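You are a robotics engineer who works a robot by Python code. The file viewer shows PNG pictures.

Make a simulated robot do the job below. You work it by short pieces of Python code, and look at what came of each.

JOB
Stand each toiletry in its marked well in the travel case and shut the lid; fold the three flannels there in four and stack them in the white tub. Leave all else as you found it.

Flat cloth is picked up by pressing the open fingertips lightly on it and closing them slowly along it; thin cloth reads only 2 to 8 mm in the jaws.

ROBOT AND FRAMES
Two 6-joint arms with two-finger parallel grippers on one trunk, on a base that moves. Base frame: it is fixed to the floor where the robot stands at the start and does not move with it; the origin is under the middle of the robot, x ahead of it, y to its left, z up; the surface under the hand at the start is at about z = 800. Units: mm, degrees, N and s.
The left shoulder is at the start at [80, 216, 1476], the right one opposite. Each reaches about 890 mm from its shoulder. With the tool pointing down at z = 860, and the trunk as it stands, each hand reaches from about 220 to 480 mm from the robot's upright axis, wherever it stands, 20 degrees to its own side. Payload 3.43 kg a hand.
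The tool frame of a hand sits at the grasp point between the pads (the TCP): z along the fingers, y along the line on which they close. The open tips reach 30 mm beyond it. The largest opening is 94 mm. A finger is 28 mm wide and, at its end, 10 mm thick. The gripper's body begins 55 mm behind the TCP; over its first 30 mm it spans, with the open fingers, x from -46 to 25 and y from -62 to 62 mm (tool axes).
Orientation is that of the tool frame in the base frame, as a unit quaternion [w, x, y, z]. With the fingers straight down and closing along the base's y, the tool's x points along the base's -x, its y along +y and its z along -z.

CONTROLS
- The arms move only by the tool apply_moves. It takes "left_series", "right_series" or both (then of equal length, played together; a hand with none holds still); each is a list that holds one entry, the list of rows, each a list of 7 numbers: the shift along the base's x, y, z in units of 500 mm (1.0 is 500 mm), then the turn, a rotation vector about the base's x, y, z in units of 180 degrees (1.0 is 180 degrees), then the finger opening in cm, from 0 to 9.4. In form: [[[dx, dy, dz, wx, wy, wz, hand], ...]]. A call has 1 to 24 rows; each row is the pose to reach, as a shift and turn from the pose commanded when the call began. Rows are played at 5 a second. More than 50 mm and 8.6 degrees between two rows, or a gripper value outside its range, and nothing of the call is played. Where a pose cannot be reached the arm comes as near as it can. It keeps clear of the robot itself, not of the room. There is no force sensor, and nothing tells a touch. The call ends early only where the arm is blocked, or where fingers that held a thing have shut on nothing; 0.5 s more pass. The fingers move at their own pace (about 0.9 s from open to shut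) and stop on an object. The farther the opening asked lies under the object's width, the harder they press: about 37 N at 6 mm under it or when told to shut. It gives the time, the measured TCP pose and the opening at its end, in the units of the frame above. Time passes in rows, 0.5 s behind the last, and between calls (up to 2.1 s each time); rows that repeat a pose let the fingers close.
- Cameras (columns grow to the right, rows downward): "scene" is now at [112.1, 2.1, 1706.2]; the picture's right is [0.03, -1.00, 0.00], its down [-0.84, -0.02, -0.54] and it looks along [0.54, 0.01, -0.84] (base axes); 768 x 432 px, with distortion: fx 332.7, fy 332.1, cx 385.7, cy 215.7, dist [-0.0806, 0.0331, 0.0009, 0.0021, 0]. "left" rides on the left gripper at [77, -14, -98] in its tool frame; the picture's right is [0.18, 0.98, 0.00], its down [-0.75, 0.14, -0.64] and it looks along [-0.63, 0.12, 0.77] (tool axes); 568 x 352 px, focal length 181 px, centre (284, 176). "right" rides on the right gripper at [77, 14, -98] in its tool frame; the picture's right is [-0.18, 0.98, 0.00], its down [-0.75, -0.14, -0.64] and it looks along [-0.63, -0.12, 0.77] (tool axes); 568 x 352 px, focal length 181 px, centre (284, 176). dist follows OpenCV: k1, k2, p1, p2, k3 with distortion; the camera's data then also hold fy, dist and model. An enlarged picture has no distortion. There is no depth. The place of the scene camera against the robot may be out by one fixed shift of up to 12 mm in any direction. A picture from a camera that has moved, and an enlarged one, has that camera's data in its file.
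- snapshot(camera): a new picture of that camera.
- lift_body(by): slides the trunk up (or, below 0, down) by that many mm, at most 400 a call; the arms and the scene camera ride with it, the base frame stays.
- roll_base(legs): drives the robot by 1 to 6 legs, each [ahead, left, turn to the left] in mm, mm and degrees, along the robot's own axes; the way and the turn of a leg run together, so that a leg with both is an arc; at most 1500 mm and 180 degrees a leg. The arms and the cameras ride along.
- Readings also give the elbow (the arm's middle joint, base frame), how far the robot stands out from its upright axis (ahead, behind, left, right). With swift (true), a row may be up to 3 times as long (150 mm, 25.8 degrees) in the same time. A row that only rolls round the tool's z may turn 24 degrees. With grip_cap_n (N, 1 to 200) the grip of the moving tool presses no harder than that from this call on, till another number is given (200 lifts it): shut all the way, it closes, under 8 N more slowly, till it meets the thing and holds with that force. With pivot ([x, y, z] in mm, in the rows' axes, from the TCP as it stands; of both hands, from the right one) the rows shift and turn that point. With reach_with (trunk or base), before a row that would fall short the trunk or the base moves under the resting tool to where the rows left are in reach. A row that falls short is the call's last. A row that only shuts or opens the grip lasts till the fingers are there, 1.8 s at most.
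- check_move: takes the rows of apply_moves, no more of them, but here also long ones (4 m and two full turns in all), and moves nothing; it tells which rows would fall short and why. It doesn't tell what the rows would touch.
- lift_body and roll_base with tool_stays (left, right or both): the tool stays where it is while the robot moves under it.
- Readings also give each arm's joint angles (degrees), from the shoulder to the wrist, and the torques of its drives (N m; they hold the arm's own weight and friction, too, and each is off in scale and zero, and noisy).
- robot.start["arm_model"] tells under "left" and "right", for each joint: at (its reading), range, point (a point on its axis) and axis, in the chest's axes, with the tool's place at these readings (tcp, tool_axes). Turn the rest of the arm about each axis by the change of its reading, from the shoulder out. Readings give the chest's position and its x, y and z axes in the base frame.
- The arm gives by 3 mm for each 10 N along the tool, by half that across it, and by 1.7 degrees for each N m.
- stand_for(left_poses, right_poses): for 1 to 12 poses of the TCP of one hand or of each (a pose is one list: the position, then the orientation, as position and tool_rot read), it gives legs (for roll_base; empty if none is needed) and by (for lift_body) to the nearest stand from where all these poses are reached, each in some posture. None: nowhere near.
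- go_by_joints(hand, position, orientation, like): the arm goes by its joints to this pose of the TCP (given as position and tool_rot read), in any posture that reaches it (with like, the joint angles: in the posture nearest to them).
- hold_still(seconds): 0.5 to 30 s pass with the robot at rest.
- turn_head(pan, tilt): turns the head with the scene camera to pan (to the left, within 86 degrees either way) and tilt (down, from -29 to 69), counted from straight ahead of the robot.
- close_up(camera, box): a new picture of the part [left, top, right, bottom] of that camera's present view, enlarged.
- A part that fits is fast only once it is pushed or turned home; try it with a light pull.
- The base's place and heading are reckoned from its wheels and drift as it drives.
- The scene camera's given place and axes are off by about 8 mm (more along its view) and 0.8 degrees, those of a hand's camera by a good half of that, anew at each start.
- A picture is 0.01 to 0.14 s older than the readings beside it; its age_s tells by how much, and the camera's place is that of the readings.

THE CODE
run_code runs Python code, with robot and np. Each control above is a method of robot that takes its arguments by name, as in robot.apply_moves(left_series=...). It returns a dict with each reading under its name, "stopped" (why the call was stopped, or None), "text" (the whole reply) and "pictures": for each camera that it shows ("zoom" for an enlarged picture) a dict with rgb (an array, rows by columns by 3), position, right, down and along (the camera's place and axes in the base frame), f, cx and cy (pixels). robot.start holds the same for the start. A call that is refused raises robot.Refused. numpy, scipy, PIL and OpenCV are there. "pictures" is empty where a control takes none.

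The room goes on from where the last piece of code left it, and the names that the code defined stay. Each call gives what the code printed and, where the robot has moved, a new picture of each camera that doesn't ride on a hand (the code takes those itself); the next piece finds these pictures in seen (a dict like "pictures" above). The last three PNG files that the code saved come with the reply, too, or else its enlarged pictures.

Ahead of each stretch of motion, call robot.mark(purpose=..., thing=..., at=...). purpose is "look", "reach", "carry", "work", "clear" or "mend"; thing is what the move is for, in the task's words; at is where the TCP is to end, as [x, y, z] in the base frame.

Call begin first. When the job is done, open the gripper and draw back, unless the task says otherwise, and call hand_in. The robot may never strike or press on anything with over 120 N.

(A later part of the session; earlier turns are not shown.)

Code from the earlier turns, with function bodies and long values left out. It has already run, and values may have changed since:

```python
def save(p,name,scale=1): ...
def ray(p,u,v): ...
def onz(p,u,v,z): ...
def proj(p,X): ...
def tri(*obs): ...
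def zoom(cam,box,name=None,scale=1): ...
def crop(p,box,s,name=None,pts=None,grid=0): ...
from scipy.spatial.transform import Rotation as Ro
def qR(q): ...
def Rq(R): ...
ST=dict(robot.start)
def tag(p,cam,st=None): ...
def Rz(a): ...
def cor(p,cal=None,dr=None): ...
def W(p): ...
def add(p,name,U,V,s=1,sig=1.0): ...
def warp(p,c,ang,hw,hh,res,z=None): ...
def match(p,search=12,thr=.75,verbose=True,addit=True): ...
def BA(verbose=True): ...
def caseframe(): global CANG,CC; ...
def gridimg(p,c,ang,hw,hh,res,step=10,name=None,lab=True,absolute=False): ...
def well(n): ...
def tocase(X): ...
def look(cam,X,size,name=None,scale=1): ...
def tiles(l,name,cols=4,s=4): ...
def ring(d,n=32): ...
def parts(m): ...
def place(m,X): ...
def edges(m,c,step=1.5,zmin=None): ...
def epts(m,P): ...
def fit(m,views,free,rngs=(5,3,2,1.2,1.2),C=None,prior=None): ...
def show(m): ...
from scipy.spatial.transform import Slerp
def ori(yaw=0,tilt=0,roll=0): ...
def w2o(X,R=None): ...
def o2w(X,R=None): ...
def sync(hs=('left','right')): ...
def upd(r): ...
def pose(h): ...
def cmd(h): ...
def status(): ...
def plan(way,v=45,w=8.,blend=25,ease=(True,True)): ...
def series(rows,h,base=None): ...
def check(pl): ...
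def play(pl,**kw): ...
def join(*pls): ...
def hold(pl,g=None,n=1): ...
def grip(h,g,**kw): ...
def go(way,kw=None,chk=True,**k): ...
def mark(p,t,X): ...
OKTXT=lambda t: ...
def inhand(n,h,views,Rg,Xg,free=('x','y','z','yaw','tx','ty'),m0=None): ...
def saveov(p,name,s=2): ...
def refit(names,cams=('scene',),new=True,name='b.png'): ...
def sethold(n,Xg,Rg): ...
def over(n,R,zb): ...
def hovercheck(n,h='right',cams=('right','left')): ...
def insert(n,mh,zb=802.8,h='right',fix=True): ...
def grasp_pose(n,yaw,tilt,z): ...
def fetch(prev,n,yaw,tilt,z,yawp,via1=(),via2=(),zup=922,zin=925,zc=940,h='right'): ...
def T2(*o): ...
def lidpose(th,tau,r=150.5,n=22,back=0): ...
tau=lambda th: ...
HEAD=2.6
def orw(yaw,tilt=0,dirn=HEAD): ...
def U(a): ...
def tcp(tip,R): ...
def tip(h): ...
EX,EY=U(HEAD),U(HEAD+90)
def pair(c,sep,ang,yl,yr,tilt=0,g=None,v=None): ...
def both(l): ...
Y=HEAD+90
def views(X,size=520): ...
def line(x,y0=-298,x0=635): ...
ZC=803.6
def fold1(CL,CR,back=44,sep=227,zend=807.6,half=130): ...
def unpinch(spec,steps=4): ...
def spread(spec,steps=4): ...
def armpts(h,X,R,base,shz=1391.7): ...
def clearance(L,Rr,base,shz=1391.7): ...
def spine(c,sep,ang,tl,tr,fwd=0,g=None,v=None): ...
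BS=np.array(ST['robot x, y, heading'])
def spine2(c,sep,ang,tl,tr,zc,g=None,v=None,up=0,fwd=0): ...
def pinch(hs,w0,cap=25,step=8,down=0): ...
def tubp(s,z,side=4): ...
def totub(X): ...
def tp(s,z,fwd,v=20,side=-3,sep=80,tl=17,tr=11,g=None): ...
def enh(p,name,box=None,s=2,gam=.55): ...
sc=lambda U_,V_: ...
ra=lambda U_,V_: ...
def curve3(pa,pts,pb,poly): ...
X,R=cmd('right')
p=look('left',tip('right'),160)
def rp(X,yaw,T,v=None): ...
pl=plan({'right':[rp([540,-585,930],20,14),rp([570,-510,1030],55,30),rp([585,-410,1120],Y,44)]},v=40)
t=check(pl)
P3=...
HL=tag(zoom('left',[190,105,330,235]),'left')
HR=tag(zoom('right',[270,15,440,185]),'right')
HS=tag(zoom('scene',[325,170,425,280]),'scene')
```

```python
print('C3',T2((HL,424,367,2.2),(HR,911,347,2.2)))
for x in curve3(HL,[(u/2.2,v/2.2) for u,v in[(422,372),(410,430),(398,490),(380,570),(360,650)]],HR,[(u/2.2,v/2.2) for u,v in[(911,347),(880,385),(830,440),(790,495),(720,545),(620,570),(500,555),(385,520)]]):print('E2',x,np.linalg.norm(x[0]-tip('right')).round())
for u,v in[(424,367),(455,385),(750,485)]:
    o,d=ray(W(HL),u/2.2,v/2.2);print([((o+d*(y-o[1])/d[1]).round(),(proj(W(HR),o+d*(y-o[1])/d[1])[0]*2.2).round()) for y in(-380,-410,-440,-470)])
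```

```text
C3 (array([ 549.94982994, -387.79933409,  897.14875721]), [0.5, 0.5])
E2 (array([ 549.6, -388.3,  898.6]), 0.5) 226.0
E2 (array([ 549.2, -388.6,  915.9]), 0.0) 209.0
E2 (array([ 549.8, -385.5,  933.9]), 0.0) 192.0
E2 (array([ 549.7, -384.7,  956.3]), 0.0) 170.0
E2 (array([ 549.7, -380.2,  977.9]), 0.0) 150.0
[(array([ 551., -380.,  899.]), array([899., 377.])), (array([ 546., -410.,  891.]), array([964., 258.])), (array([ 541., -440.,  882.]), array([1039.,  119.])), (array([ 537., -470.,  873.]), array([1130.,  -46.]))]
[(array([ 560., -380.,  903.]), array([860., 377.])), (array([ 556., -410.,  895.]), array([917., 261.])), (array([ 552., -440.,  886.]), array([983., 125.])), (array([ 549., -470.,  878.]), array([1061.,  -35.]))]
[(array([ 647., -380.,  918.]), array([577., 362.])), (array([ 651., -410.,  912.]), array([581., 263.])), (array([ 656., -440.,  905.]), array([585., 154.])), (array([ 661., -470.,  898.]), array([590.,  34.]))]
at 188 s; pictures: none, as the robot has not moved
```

```python
RG=ori(-68,84);dG=RG.apply([0,0,1]);K3=np.array([549.3,-388.5,912.]);tG=K3+20*dG-3*U(22)
pl=plan({'left':[(tcp(tG-110*dG+[0,0,10],ori(-72,70)),ori(-72,70),26),(tcp(tG-48*dG,RG),RG,None,25)]});t=check(pl);print(len(pl['left']),t)
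if OKTXT(t):
    mark('reach','blue flannel',tcp(tG,RG));play(pl);status()
    HL=look('left',K3,170);enh(HL,'a.png',None,2,.7);HR=look('right',K3,220);enh(HR,'b.png',None,2,.6);HS=look('scene',K3+[0,40,0],260);enh(HS,'c.png',None,1.5,.6)
    print(proj(W(HL),[[550,-388,897],[549.2,-388.6,916]])*2,proj(W(HR),[[550,-388,897]])*2)
```

```text
9 every row is in reach
left [ 524.4 -335.3  917.9] err [-0.5  0.8 -0.2] [ 0.3  0.4 -0. ] w 26.4 j [10.6, -13.7, 0.0, 94.0, 85.1, -80.5, -98.6]
right [ 563.6 -410.6 1142.4] err [-0.6  0.3  0.8] [0.1 0.1 0.2] w 3.0 j [-44.6, 9.7, 0.0, 138.1, -31.3, -110.2, -66.4]
t 191.1 chest [128.6, -422.9, 1391.7]
[[595.38311416 259.10102881]
 [562.48795349 379.77113824]] [[589.52238781 331.91511631]]
at 192 s; pictures: scene, a.png, b.png, c.png
```

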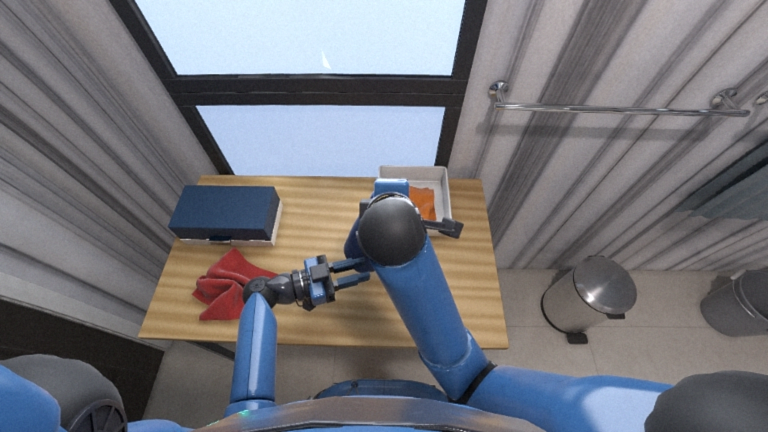

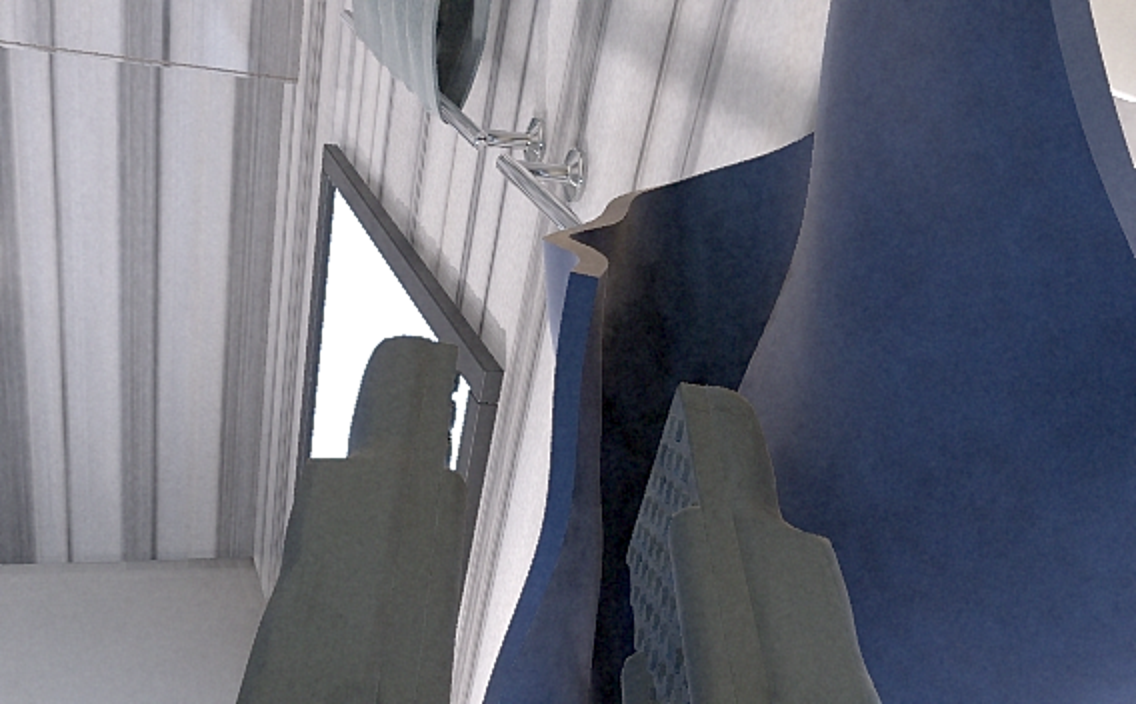

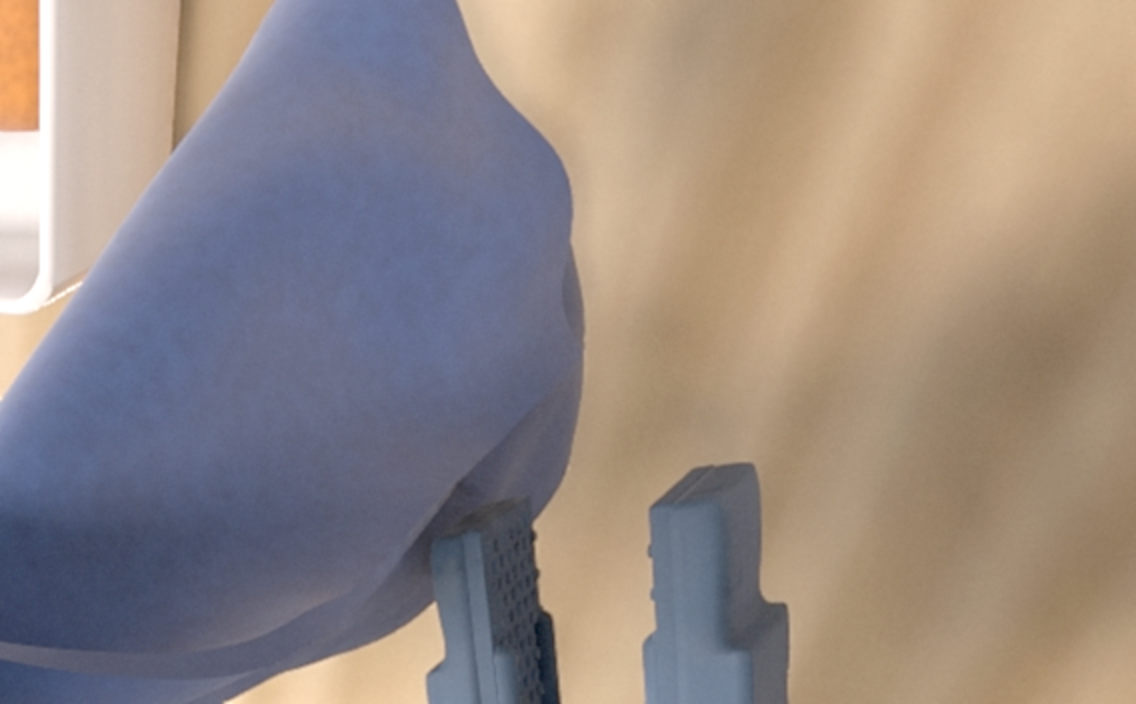

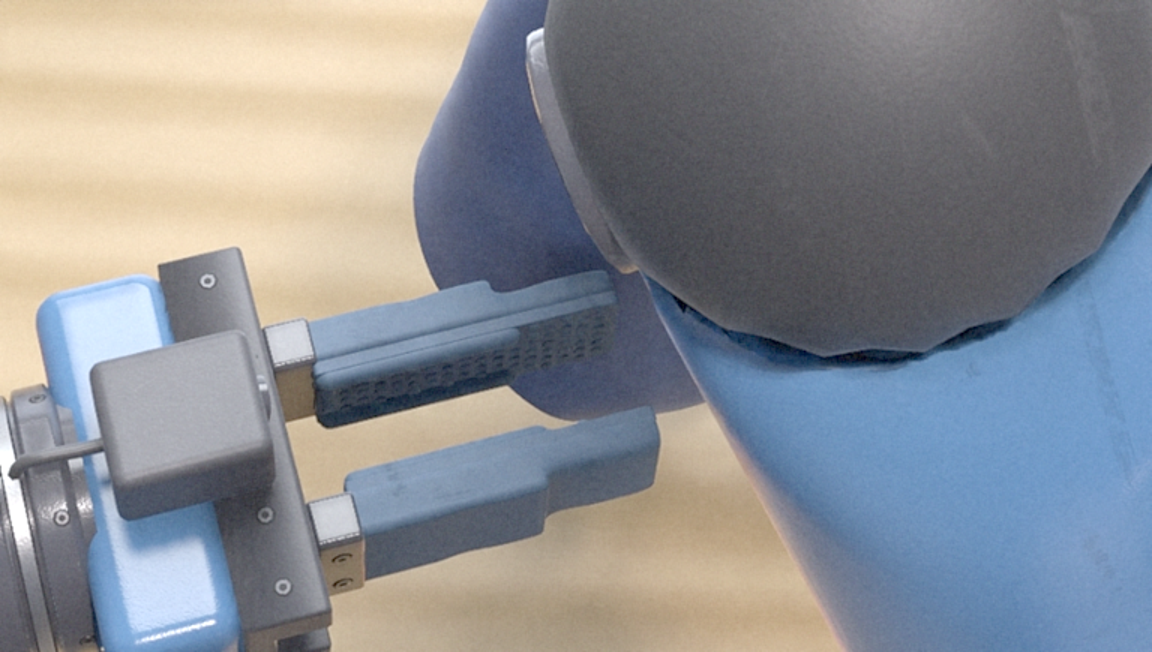

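```python
tG2=tG+[0,0,1.5]-1.0*U(22)
pl=plan({'left':[(tcp(tG2,RG),RG,None,16)]},ease=(False,True));play(hold(pl,0),grip_cap_n=25);status()
HL=look('left',tip('left'),150);enh(HL,'a.png',None,1.8,.7);HR=look('right',K3,200);enh(HR,'b.png',None,1.8,.6)
print(np.linalg.norm(tip('left')-tip('right')))
```

```text
left [ 541.4 -379.8  914. ] err [-0.5  1.  -0.5] [-0.1 -0.1 -0.1] w 7.0 j [0.5, -11.9, 0.0, 91.3, 87.5, -70.6, -99.3]
right [ 563.7 -410.5 1142.3] err [-0.5  0.4  0.7] [0.1 0.1 0.2] w 3.0 j [-44.6, 9.7, 0.0, 138.1, -31.3, -110.2, -66.4]
t 194.3 chest [128.7, -422.8, 1391.7]
212.17758283375045
at 194 s; pictures: scene, a.png, b.png
```

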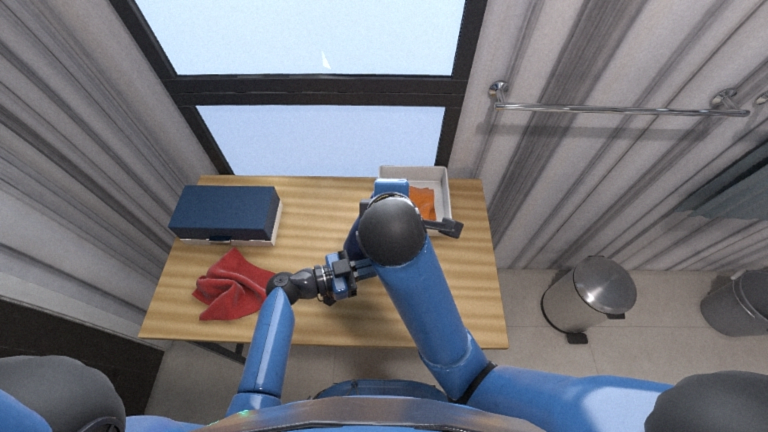

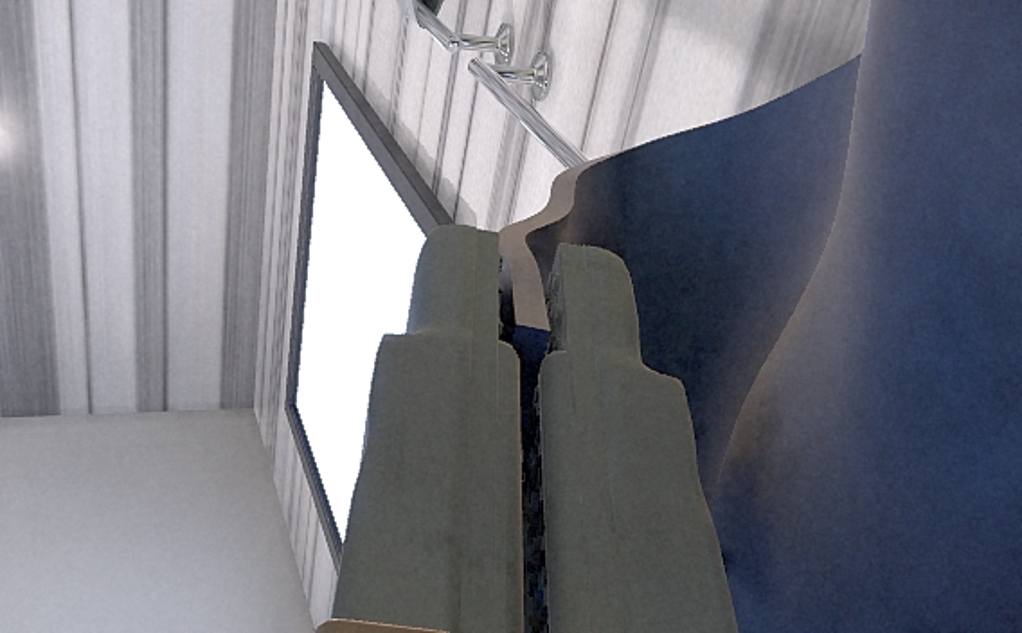

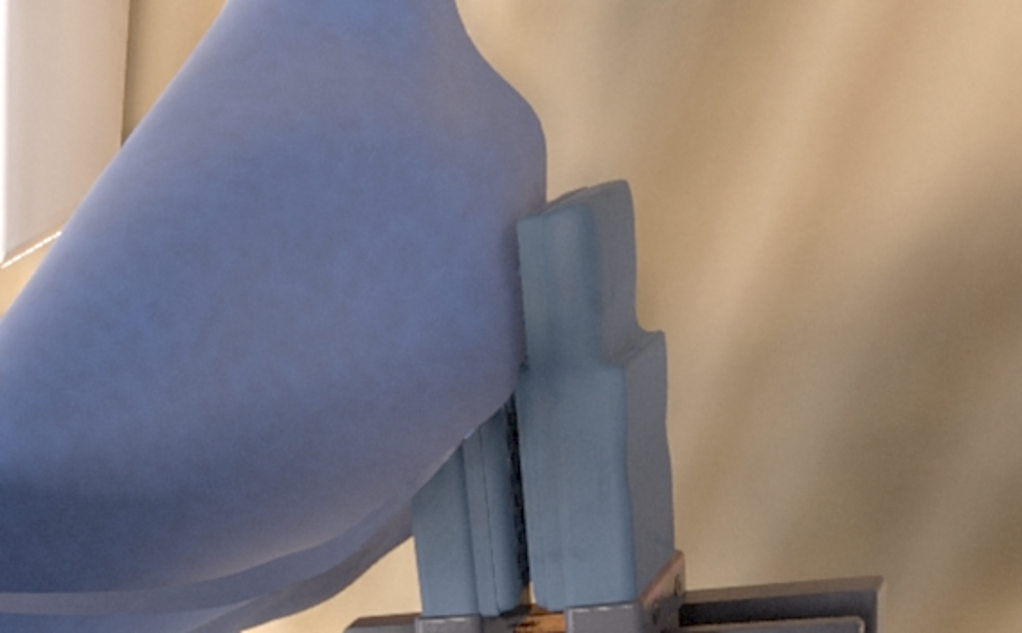

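```python
upd(robot.hold_still(seconds=.5)) if ST['left_width']>5 else None
print(ST['left_width'])
def lo(yaw,inn,fwd): return Ro.from_rotvec(np.radians(fwd)*U(HEAD-90))*ori(yaw,inn)
def pr(c,sep,ang,Rl,Rr,v=None,dz=0):
    c=np.array(c,float);e=U(ang+90)*sep/2;x=() if v is None else (v,)
    return (tcp(c+e+[0,0,dz],Rl),Rl,None)+x,(tcp(c-e,Rr),Rr,None)+x
tl0,tr0=tip('left'),tip('right')
def swing(f,c1=np.array([492,-322,1062.]),sep=206):
    c0=(tl0+tr0)/2;c=c0+(c1-c0)*f+[0,0,25*np.sin(np.pi*f)];d0=(tl0-tr0)/np.linalg.norm(tl0-tr0);d1=EY
    om=np.arccos(d0@d1);d=(np.sin((1-f)*om)*d0+np.sin(f*om)*d1)/np.sin(om);s=sep-6*np.sin(np.pi*f)
    Rl=Slerp([0,1],Ro.concatenate([RG,RL1]))(f);Rr=Slerp([0,1],Ro.concatenate([orw(Y,44),RR1]))(f)
    return (tcp(c+d*s/2,Rl),Rl,None),(tcp(c-d*s/2,Rr),Rr,None)
for fw in(40,45,50):
    RL1=lo(HEAD-90,8,fw);RR1=orw(45,fw)
    way=[swing(f) for f in(.2,.4,.6,.8,1)];pl=plan(both(way),v=35);t=check(pl);print(fw,len(pl['left']),t[:400],[clearance(*w_,BS) for w_ in way])
    if OKTXT(t):break
```

```text
7.0
40 12 left hand would fall short: row 9, 10, 11, 12 (row 9: joint 3 at its end (1 is at the shoulder); short by 13.0 mm and 5.0 degrees; the last pose is in reach with the trunk moved by 100.0 mm; with reach_with the robot looks for a place from which the rows are in reach)
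right hand would fall short: row 4, 5, 6, 7, 8 (row 4: joint 5 at its end (1 is at the shoulder); short by 6.0 mm and 2.0 degrees;  [{'gap': 177, 'D': (444, 291), 'j5': (76, 115)}, {'gap': 177, 'D': (367, 274), 'j5': (84, 118)}, {'gap': 163, 'D': (301, 265), 'j5': (90, 118)}, {'gap': 145, 'D': (246, 266), 'j5': (93, 114)}, {'gap': 123, 'D': (205, 281), 'j5': (94, 109)}]
45 12 left hand would fall short: row 9, 10, 11, 12 (row 9: joint 3 at its end (1 is at the shoulder); short by 14.0 mm and 5.0 degrees; the last pose is in reach with the trunk moved by 100.0 mm; with reach_with the robot looks for a place from which the rows are in reach)
right hand would fall short: row 7, 8, 9 (row 7: joint 3, 5 at its end (1 is at the shoulder); short by 12.0 mm and 4.0 degrees; an [{'gap': 177, 'D': (444, 289), 'j5': (75, 114)}, {'gap': 177, 'D': (367, 271), 'j5': (81, 115)}, {'gap': 163, 'D': (300, 261), 'j5': (86, 113)}, {'gap': 145, 'D': (245, 264), 'j5': (86, 109)}, {'gap': 123, 'D': (206, 282), 'j5': (83, 104)}]
50 12 left hand would fall short: row 9, 10, 11, 12 (row 9: joint 3 at its end (1 is at the shoulder); short by 13.0 mm and 5.0 degrees; the last pose is in reach with the trunk moved by 100.0 mm; with reach_with the robot looks for a place from which the rows are in reach)
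right hand would fall short: row 6, 7, 8, 9 (row 6: joint 3 at its end (1 is at the shoulder); short by 6.0 mm and 2.0 degrees; ano [{'gap': 178, 'D': (444, 287), 'j5': (74, 112)}, {'gap': 177, 'D': (366, 267), 'j5': (79, 112)}, {'gap': 162, 'D': (300, 258), 'j5': (81, 109)}, {'gap': 145, 'D': (247, 263), 'j5': (79, 104)}, {'gap': 123, 'D': (211, 286), 'j5': (72, 99)}]
at 196 s; pictures: scene
```

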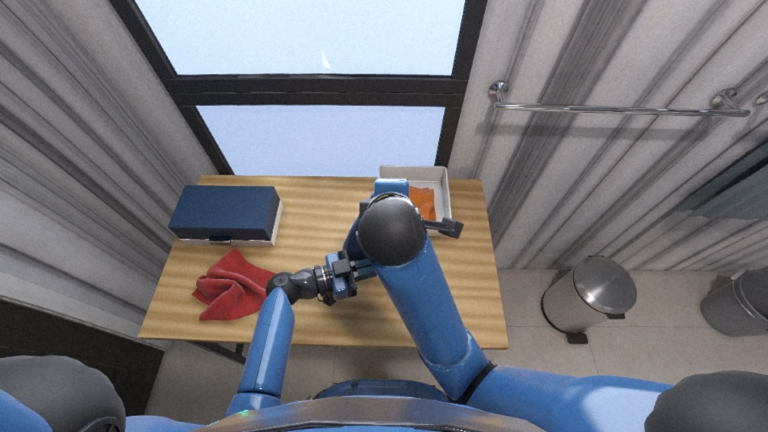

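```python
mark('work','blue flannel',[490,-425,1085])
r=robot.lift_body(by=55,tool_stays='both');upd(r);print(r['text'][-60:]);sync();SH=ST['chest position'][2];print(SH)
tl0,tr0=tip('left'),tip('right')
for fw in(26,30,34):
    RL1=lo(HEAD-90,8,fw);RR1=orw(40,fw+4,30)
    way=[swing(f,np.array([494,-322,1058.])) for f in(.2,.4,.6,.8,1)];pl=plan(both(way),v=35);t=check(pl);print(fw,len(pl['left']),t[:400],[clearance(*w_,BS,SH) for w_ in way])
    if OKTXT(t):break
if OKTXT(t):
    play(pl);status();P3=views([500,-322,930],520)
```

```text
0.999, 0.0], [0.0001, 0.0, 1.0]]
head pan, tilt: [1.5, 57.3]
1446.9
26 12 left hand would fall short: row 12 (row 12: joint 3 at its end (1 is at the shoulder); short by 9.0 mm and 3.0 degrees; the last pose is in reach with the trunk moved by 50.0 mm; with reach_with the robot looks for a place from which the rows are in reach) [{'gap': 175, 'D': (494, 312), 'j5': (76, 108)}, {'gap': 177, 'D': (418, 294), 'j5': (84, 113)}, {'gap': 177, 'D': (352, 285), 'j5': (92, 113)}, {'gap': 164, 'D': (299, 285), 'j5': (99, 109)}, {'gap': 149, 'D': (260, 297), 'j5': (104, 101)}]
30 12 left hand would fall short: row 11, 12 (row 11: joint 3 at its end (1 is at the shoulder); short by 7.0 mm and 3.0 degrees; the last pose is in reach with the trunk moved by 50.0 mm; with reach_with the robot looks for a place from which the rows are in reach) [{'gap': 176, 'D': (493, 310), 'j5': (75, 106)}, {'gap': 178, 'D': (417, 290), 'j5': (82, 110)}, {'gap': 178, 'D': (350, 279), 'j5': (89, 110)}, {'gap': 167, 'D': (296, 280), 'j5': (94, 104)}, {'gap': 152, 'D': (255, 293), 'j5': (97, 94)}]
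34 12 left hand would fall short: row 11, 12 (row 11: joint 3 at its end (1 is at the shoulder); short by 9.0 mm and 4.0 degrees; the last pose is in reach with the trunk moved by 50.0 mm; with reach_with the robot looks for a place from which the rows are in reach) [{'gap': 177, 'D': (493, 308), 'j5': (74, 105)}, {'gap': 179, 'D': (416, 287), 'j5': (81, 108)}, {'gap': 178, 'D': (348, 275), 'j5': (86, 106)}, {'gap': 169, 'D': (294, 275), 'j5': (89, 99)}, {'gap': 155, 'D': (252, 290), 'j5': (90, 88)}]
at 198 s; pictures: scene
```

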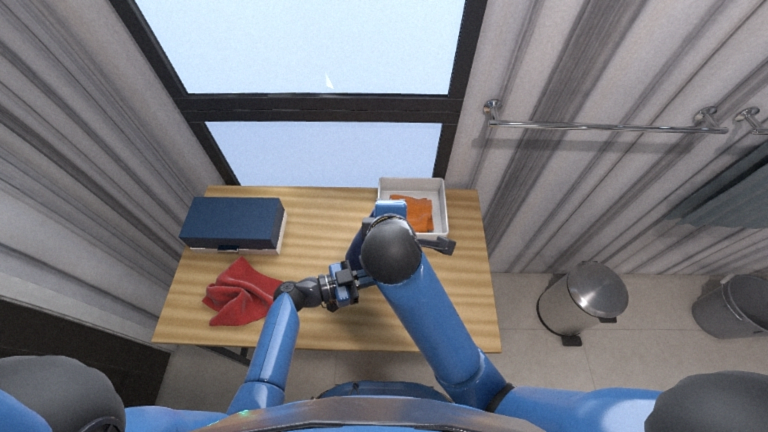

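```python
best=None
for inn in(0,8,14,20):
  for fw in(18,22,26,30):
    RL1=lo(HEAD-90,inn,fw);RR1=orw(40,28,30)
    c=clearance(*swing(1,np.array([500,-328,1053.])),BS,SH);print(inn,fw,c)
    if c['D'][0]>=276 and c['j5'][0]<=112 and best is None: best=(inn,fw)
print(best)
RL1=lo(HEAD-90,*best)
way=[swing(f,np.array([500,-328,1053.])) for f in(.2,.4,.6,.8,1)];pl=plan(both(way),v=35);t=check(pl);print(t)
if OKTXT(t):
    play(pl);status();P3=views([500,-322,930],520)
```

```text
0 18 {'gap': 133, 'D': (282, 304), 'j5': (116, 102)}
0 22 {'gap': 132, 'D': (274, 304), 'j5': (110, 102)}
0 26 {'gap': 131, 'D': (267, 304), 'j5': (104, 102)}
0 30 {'gap': 131, 'D': (263, 304), 'j5': (97, 102)}
8 18 {'gap': 149, 'D': (282, 304), 'j5': (115, 102)}
8 22 {'gap': 148, 'D': (274, 304), 'j5': (109, 102)}
8 26 {'gap': 147, 'D': (267, 304), 'j5': (103, 102)}
8 30 {'gap': 147, 'D': (263, 304), 'j5': (96, 102)}
14 18 {'gap': 162, 'D': (287, 304), 'j5': (114, 102)}
14 22 {'gap': 161, 'D': (279, 304), 'j5': (109, 102)}
14 26 {'gap': 160, 'D': (272, 304), 'j5': (103, 102)}
14 30 {'gap': 160, 'D': (268, 304), 'j5': (97, 102)}
20 18 {'gap': 174, 'D': (295, 304), 'j5': (114, 102)}
20 22 {'gap': 173, 'D': (288, 304), 'j5': (109, 102)}
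20 26 {'gap': 172, 'D': (282, 304), 'j5': (104, 102)}
20 30 {'gap': 172, 'D': (278, 304), 'j5': (99, 102)}
(14, 22)
every row is in reach
left [ 484.1 -218.1 1080.2] err [-0.   0.3  0.2] [-0.   0.1  0.3] w 7.0 j [6.3, -14.3, 0.0, 144.9, 17.2, -109.5, -90.0]
right [ 491.7 -438.2 1080.1] err [-0.8 -0.3  0.6] [-0.1  0.1  0.1] w 2.9 j [-35.7, -9.5, 0.0, 140.1, -4.1, -103.0, -3.5]
t 202.8 chest [128.7, -422.8, 1446.4]
at 204 s; pictures: scene, a.png, b.png, c.png
```

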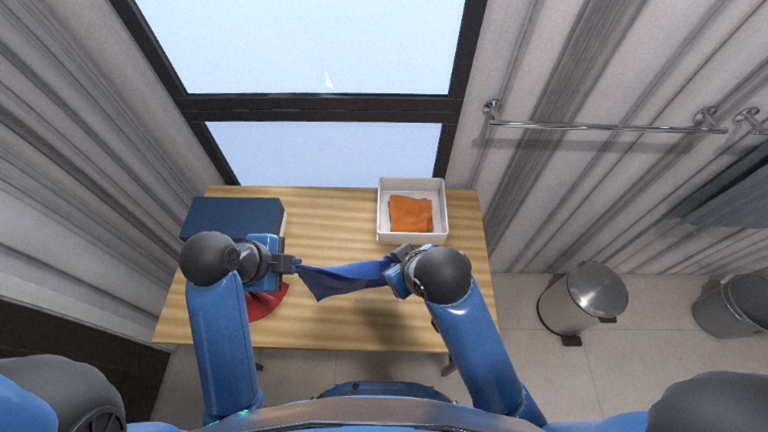

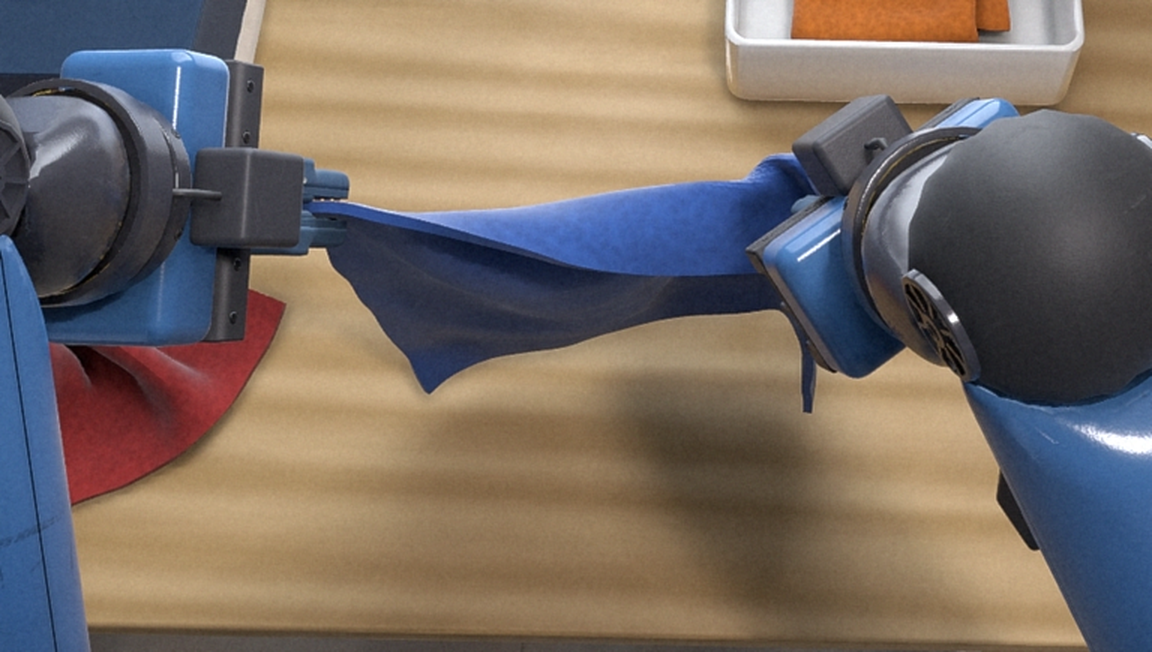

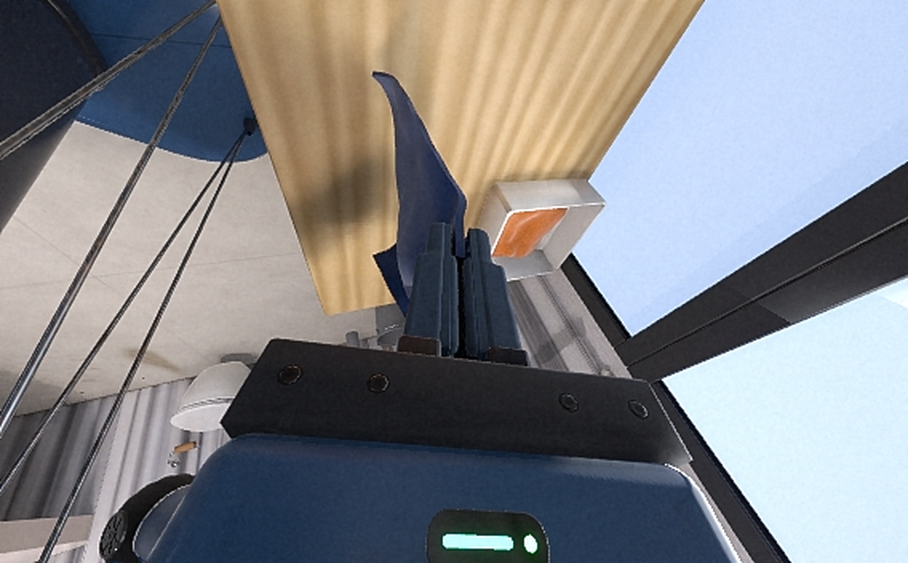

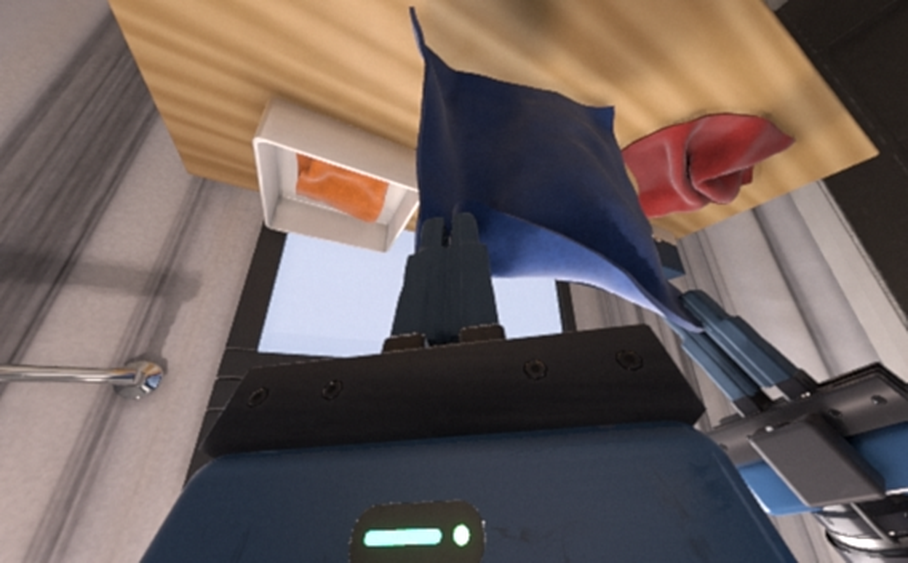

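```python
for o in([(P3[0],431,393,1.5),(P3[1],373,73,1.6),(P3[2],613,107,1.6)],[(P3[0],807,412,1.5),(P3[1],373,255,1.6),(P3[2],412,8,1.6)],[(P3[0],785,311,1.5),(P3[2],440,62,1.6)]):print(T2(*o))
for x in curve3(P3[0],[(u/1.5,v/1.5) for u,v in[(355,208),(450,230),(550,260),(640,275),(740,274)]],P3[2],[(u/1.6,v/1.6) for u,v in[(700,328),(660,300),(610,268),(560,235),(520,215),(475,207)]]):print('top edge',x)
print(tip('left'),tip('right'))
p=look('left',tip('right'),140);enh(p,'a.png',None,1.6);p=look('right',tip('left'),140);enh(p,'b.png',None,1.6);p=look('right',tip('right'),160);enh(p,'c.png',None,1.6)
```

```text
(array([ 495.88143   , -232.65331179,  826.74384359]), [2.4, 1.9, 4.1])
(array([ 494.99753169, -444.7294686 ,  865.76678964]), [20.5, 5.6, 23.9])
(array([ 556.69824319, -414.476863  ,  816.4303143 ]), [3.5, 3.5])
top edge (array([ 491. , -244.2, 1069.1]), 0.0)
top edge (array([ 486.2, -281.7, 1064.9]), 0.0)
top edge (array([ 474.7, -323. , 1069.4]), 0.1)
top edge (array([ 474. , -357.3, 1061.8]), 0.0)
top edge (array([ 485.1, -395.1, 1041.1]), 0.0)
[ 495.31515793 -224.77796413 1053.20196008] [ 503.80933076 -431.25430602 1053.57393548]
at 207 s; pictures: a.png, b.png, c.png
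```

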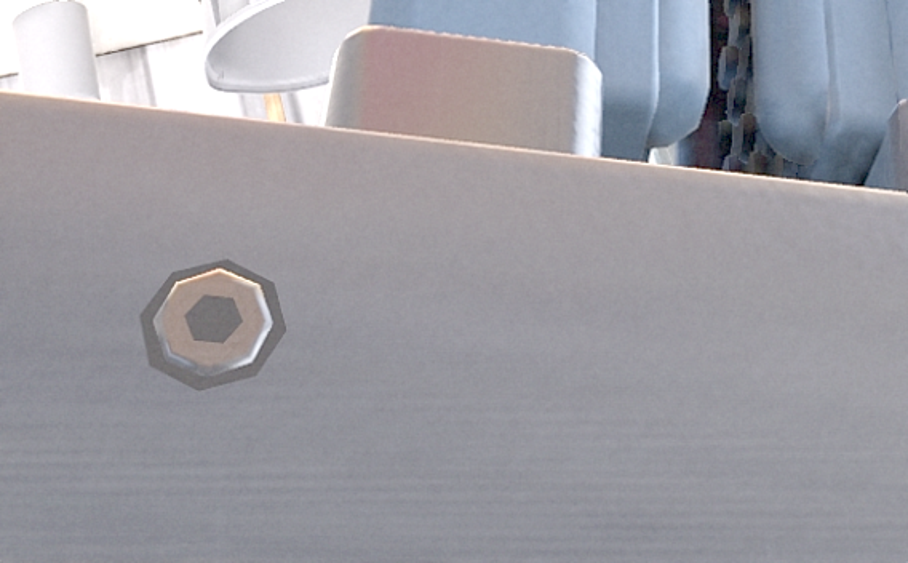

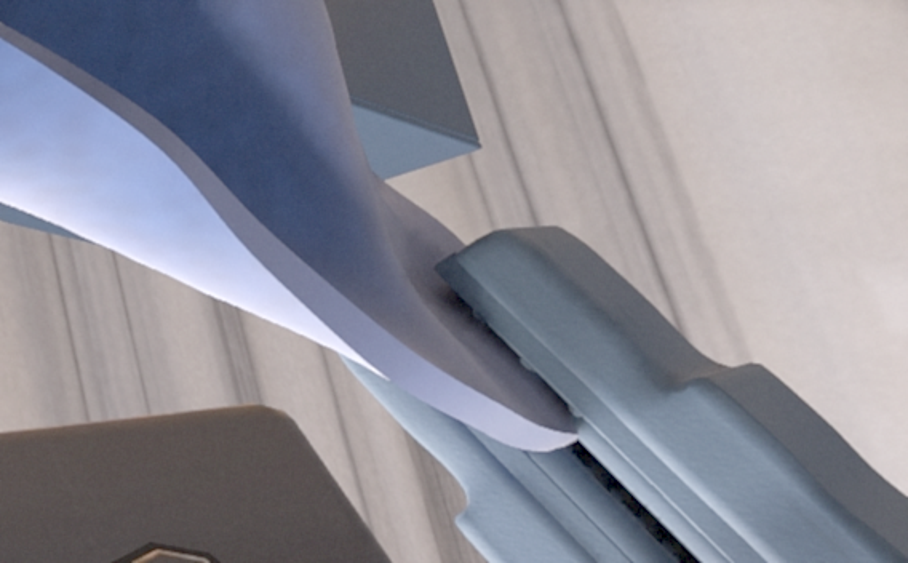

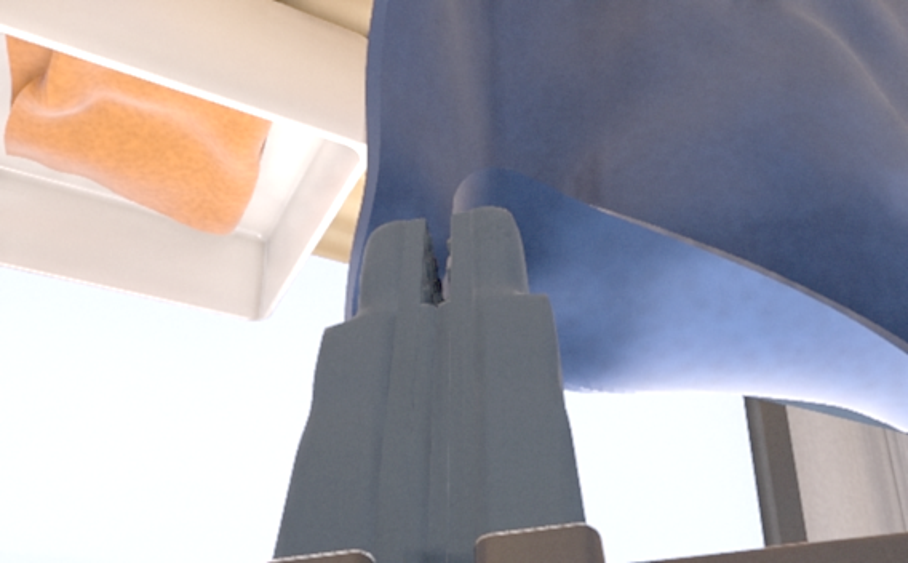

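```python
way=[pr([x,y,z],207,HEAD-2*f,lo(HEAD-90,14-8*f,22-14*f),orw(40-15*f,28-18*f,30),v) for x,y,z,f,v in[(506,-327,1028,.1,25),(538,-324,1000,.3,28),(582,-321,967,.55,30),(624,-319,937,.8,30),(654,-318,914,1,25)]]
pl=plan(both(way));t=check(pl);print(len(pl['left']),t)
if OKTXT(t):
    play(pl);status();P3=views([580,-320,830],480)
```

```text
10 every row is in reach
left [ 648.9 -211.1  943.7] err [0.2 0.5 0.2] [0.  0.1 0.1] w 7.0 j [-0.8, 11.0, 0.0, 94.3, 5.9, -97.3, -88.5]
right [ 650.5 -424.3  943.6] err [-0.  -0.2  0.1] [-0.   0.  -0.1] w 2.9 j [-23.1, 14.8, 0.0, 89.1, 0.7, -94.0, 1.1]
t 210.4 chest [128.7, -422.8, 1446.4]
at 212 s; pictures: scene, a.png, b.png, c.png
```

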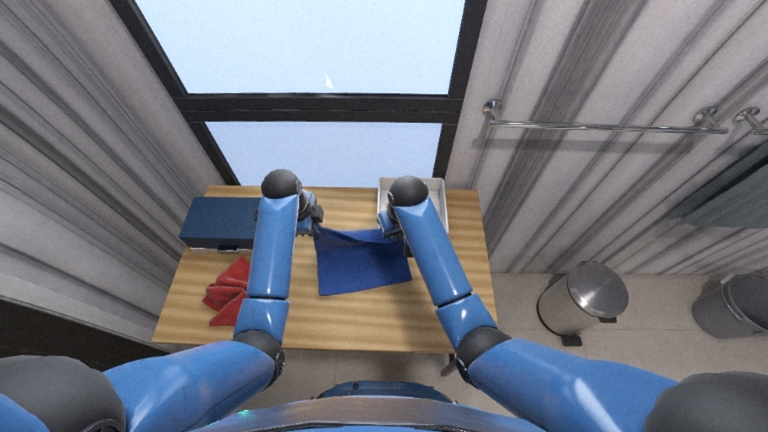

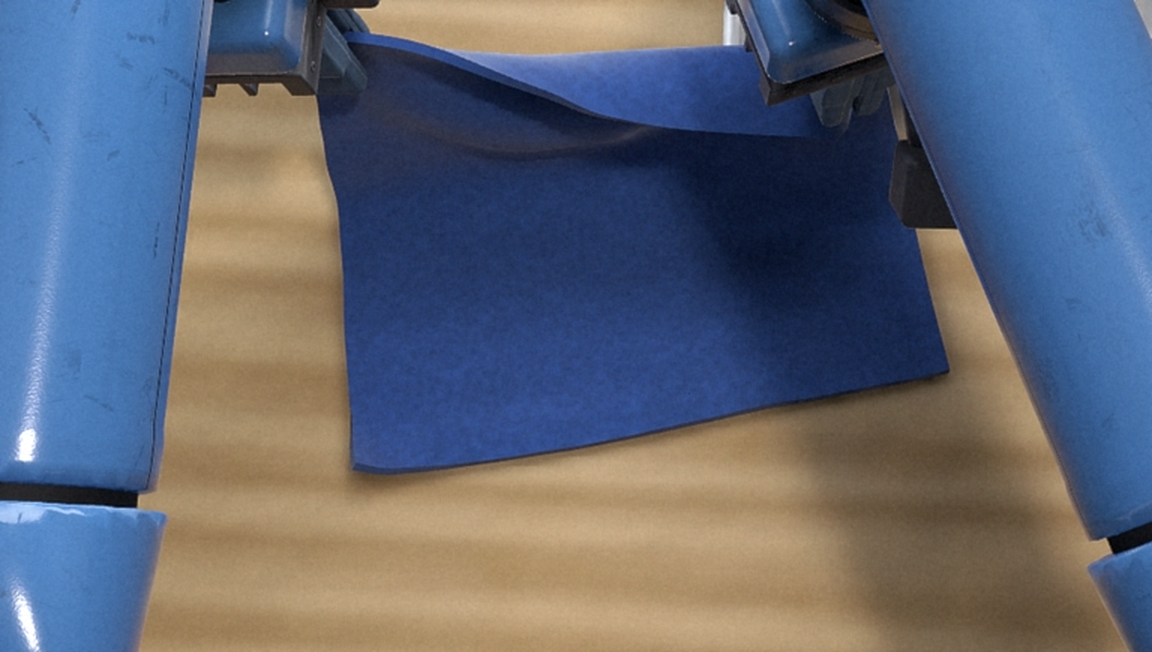

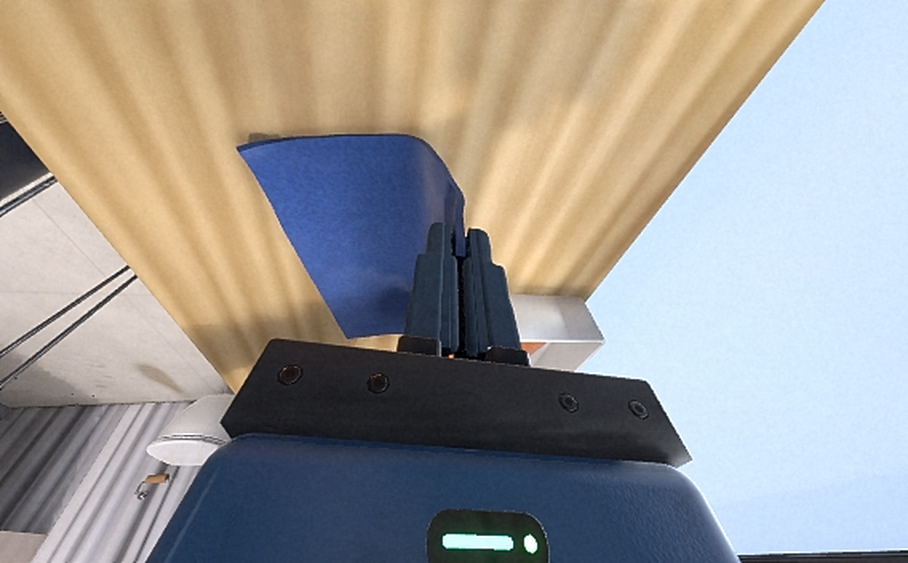

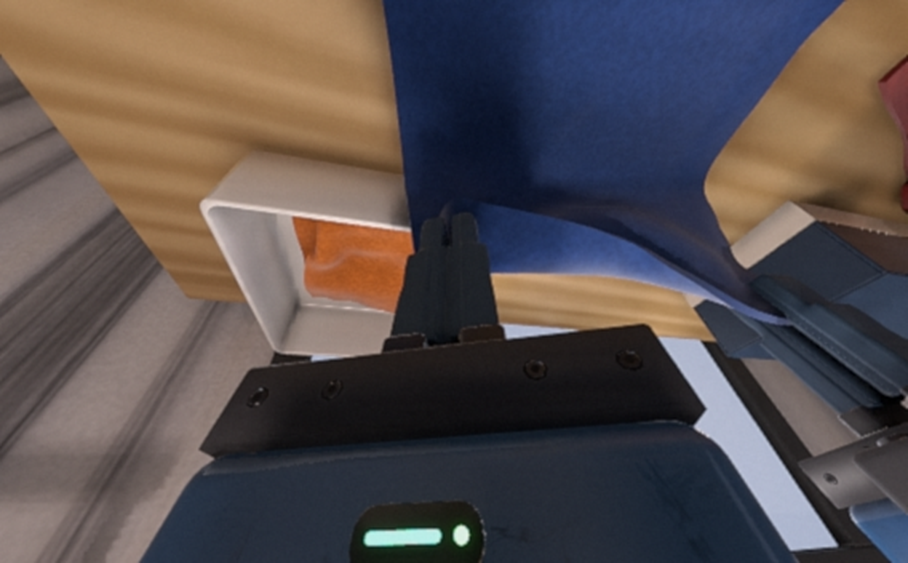

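```python
NL,e1=T2((P3[0],352,466,1.5),(P3[1],238,150,1.6));NR=onz(W(P3[0]),949/1.5,371/1.5,ZC);print(NL,e1,NR,onz(W(P3[1]),345/1.6,338/1.6,ZC))
d=NL-NR;ang=np.degrees(np.arctan2(d[1],d[0]))-90;nb=-U(ang);eb=U(ang+90);Lc_=np.linalg.norm(d[:2]);print(ang,Lc_)
mid=(NL+NR)/2;f0=mid-130*nb
def fb(s,z,inn,fw,yr,tr,v,sl=0):
    Rl=Ro.from_rotvec(np.radians(fw)*U(ang-90))*ori(ang-90,inn);Rr=orw(yr,tr,ang)
    a=np.r_[(f0+(s-sl)*nb+115.5*eb)[:2],z+.07*fw];b=np.r_[(f0+(s+4)*nb-92.5*eb)[:2],z]
    return (tcp(a,Rl),Rl,None,v),(tcp(b,Rr),Rr,None,v)
print([((tip(h)-f0)@nb,(tip(h)-f0)@eb) for h in('left','right')])
way=[fb(8,900,5,8,20,6,22,10),fb(52,880,2,12,ang+3,3,25),fb(90,848,0,18,ang,0,22),fb(109,818,0,20,ang,0,14),fb(110,808.5,0,20,ang,0,7)]
pl=plan(both(way),blend=10);t=check(pl);print(len(pl['left']),t)
if OKTXT(t):
    mark('work','blue flannel',way[-1][1][0]);play(pl);status()
    P=look('scene',[580,-330,810],400,'a.png',1.7);Pl=look('left',tip('left'),220);enh(Pl,'b.png',None,1.6,.7);Pr=look('right',tip('right'),220);enh(Pr,'c.png',None,1.6,.7)
```

```text
[ 518.2381349  -229.12612705  815.43938208] [0.8, 0.8] [ 580.84685798 -476.31941054  803.6       ] [ 578.04181934 -473.40263902  803.6       ]
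14.212896618444418 254.9987678550155
[(np.float64(-4.468821687732685), np.float64(109.07364100757944)), (np.float64(44.66729256770187), np.float64(-92.73018448112842))]
12 every row is in reach
left [ 530.6 -238.6  838.1] err [ 0.  -0.3  0. ] [-0.   0.1  0.2] w 7.0 j [-13.5, -13.1, 0.0, 100.0, -8.9, -68.9, -63.0]
right [ 588.1 -438.1  840.3] err [0.3 0.3 1.8] [-0.1 -0.  -0.3] w 2.9 j [-25.5, 10.7, 0.0, 76.6, -0.1, -87.3, 14.3]
t 217.2 chest [128.5, -423.0, 1446.5]
at 219 s; pictures: scene, a.png, b.png, c.png
```

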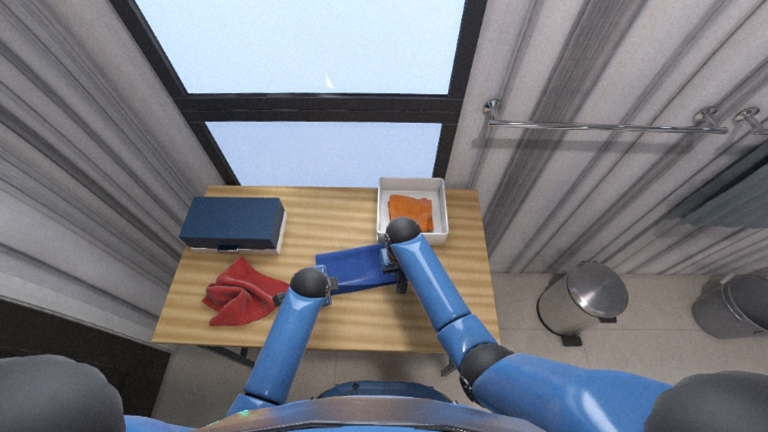

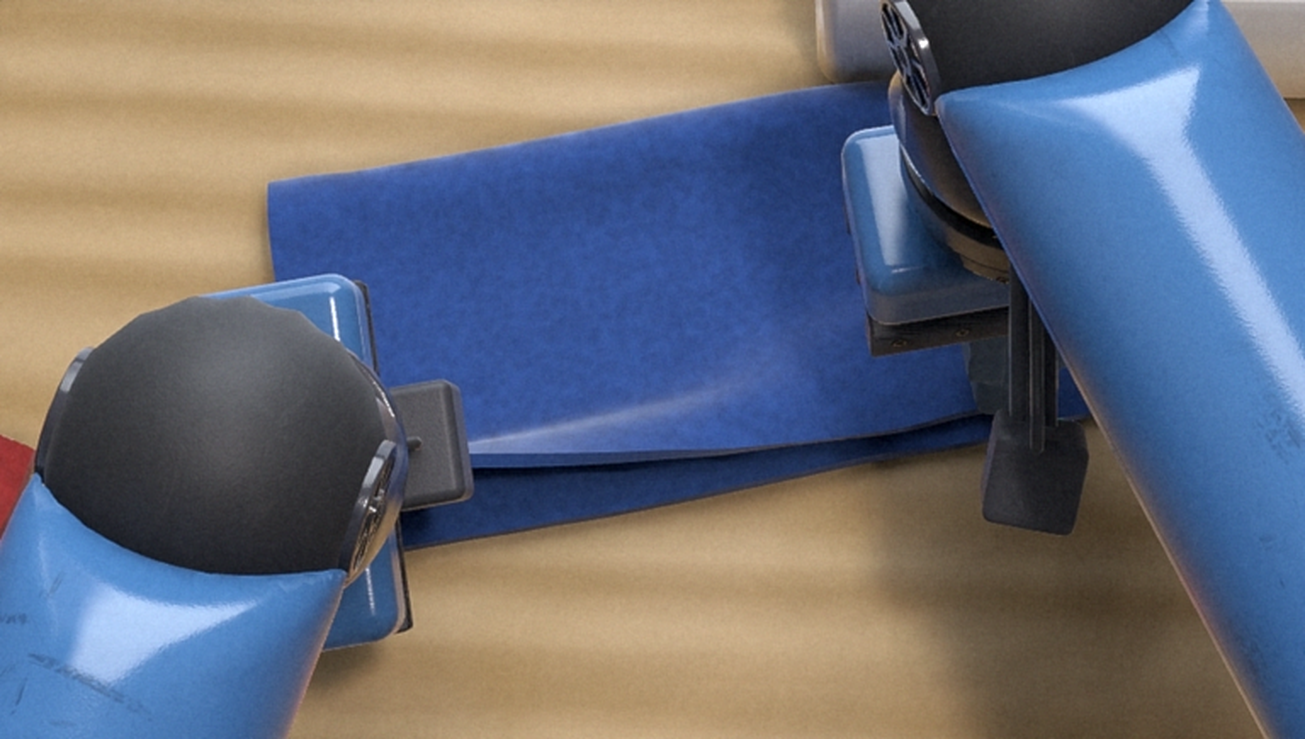

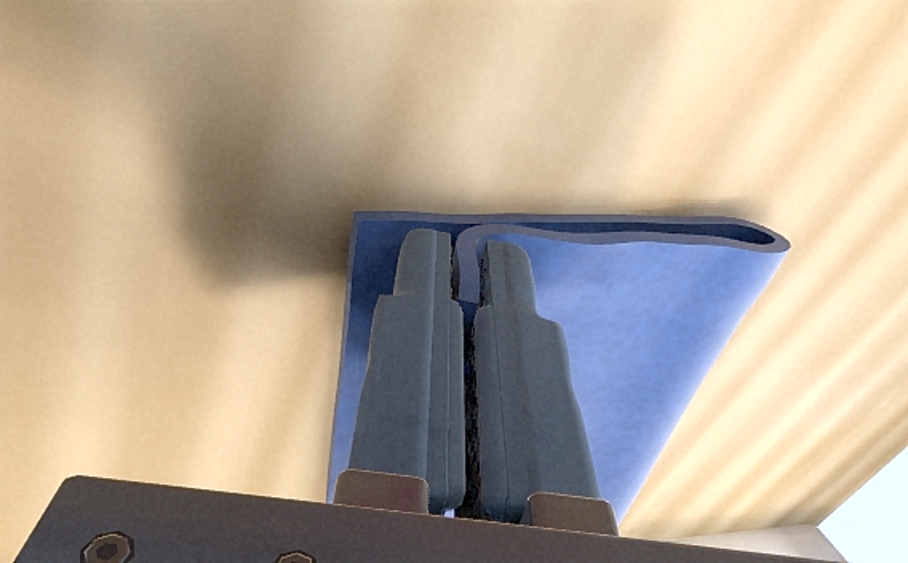

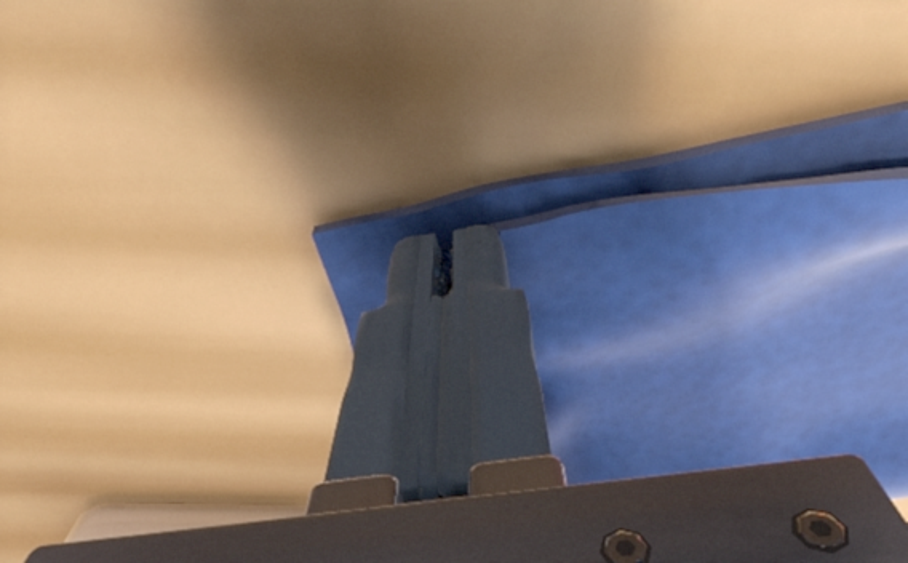

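```python
XL,RL=cmd('left');XR,RR=cmd('right');piv=tip('left')
def slide(f,da=-22,sh=np.array([-22,4,0.])):
    Q=Ro.from_euler('z',da*f,degrees=True)
    return (piv+Q.apply(XL-piv)+sh*f+[0,0,-2.8],Q*RL,None,14),(piv+Q.apply(XR-piv)+sh*f+[0,0,-.3],Q*RR,None,14)
way=[slide(0),slide(.33),slide(.66),slide(1)];way[0]=(way[0][0][:3]+(3,),way[0][1][:3]+(3,))
mark('work','blue flannel',way[-1][1][0])
go(both(way),blend=3,w=4);status()
P=look('scene',[545,-330,810],400,'a.png',1.7);Pl=look('left',tip('left'),220);enh(Pl,'b.png',None,1.6,.7);Pr=look('right',tip('right'),220);enh(Pr,'c.png',None,1.6,.7)
```

```text
left [ 508.9 -230.6  836.5] err [ 0.4 -0.1  1.2] [ 0.  -0.4  0.3] w 7.0 j [-6.6, -17.5, 0.0, 103.2, 1.3, -65.3, -94.0]
right [ 487.6 -437.   840.1] err [1.  0.5 1.9] [-0.1  0.   0.1] w 2.9 j [-33.9, -3.1, 0.0, 93.0, -0.1, -90.0, 44.4]
t 222.3 chest [128.5, -422.9, 1446.4]
at 223 s; pictures: scene, a.png, b.png, c.png
```

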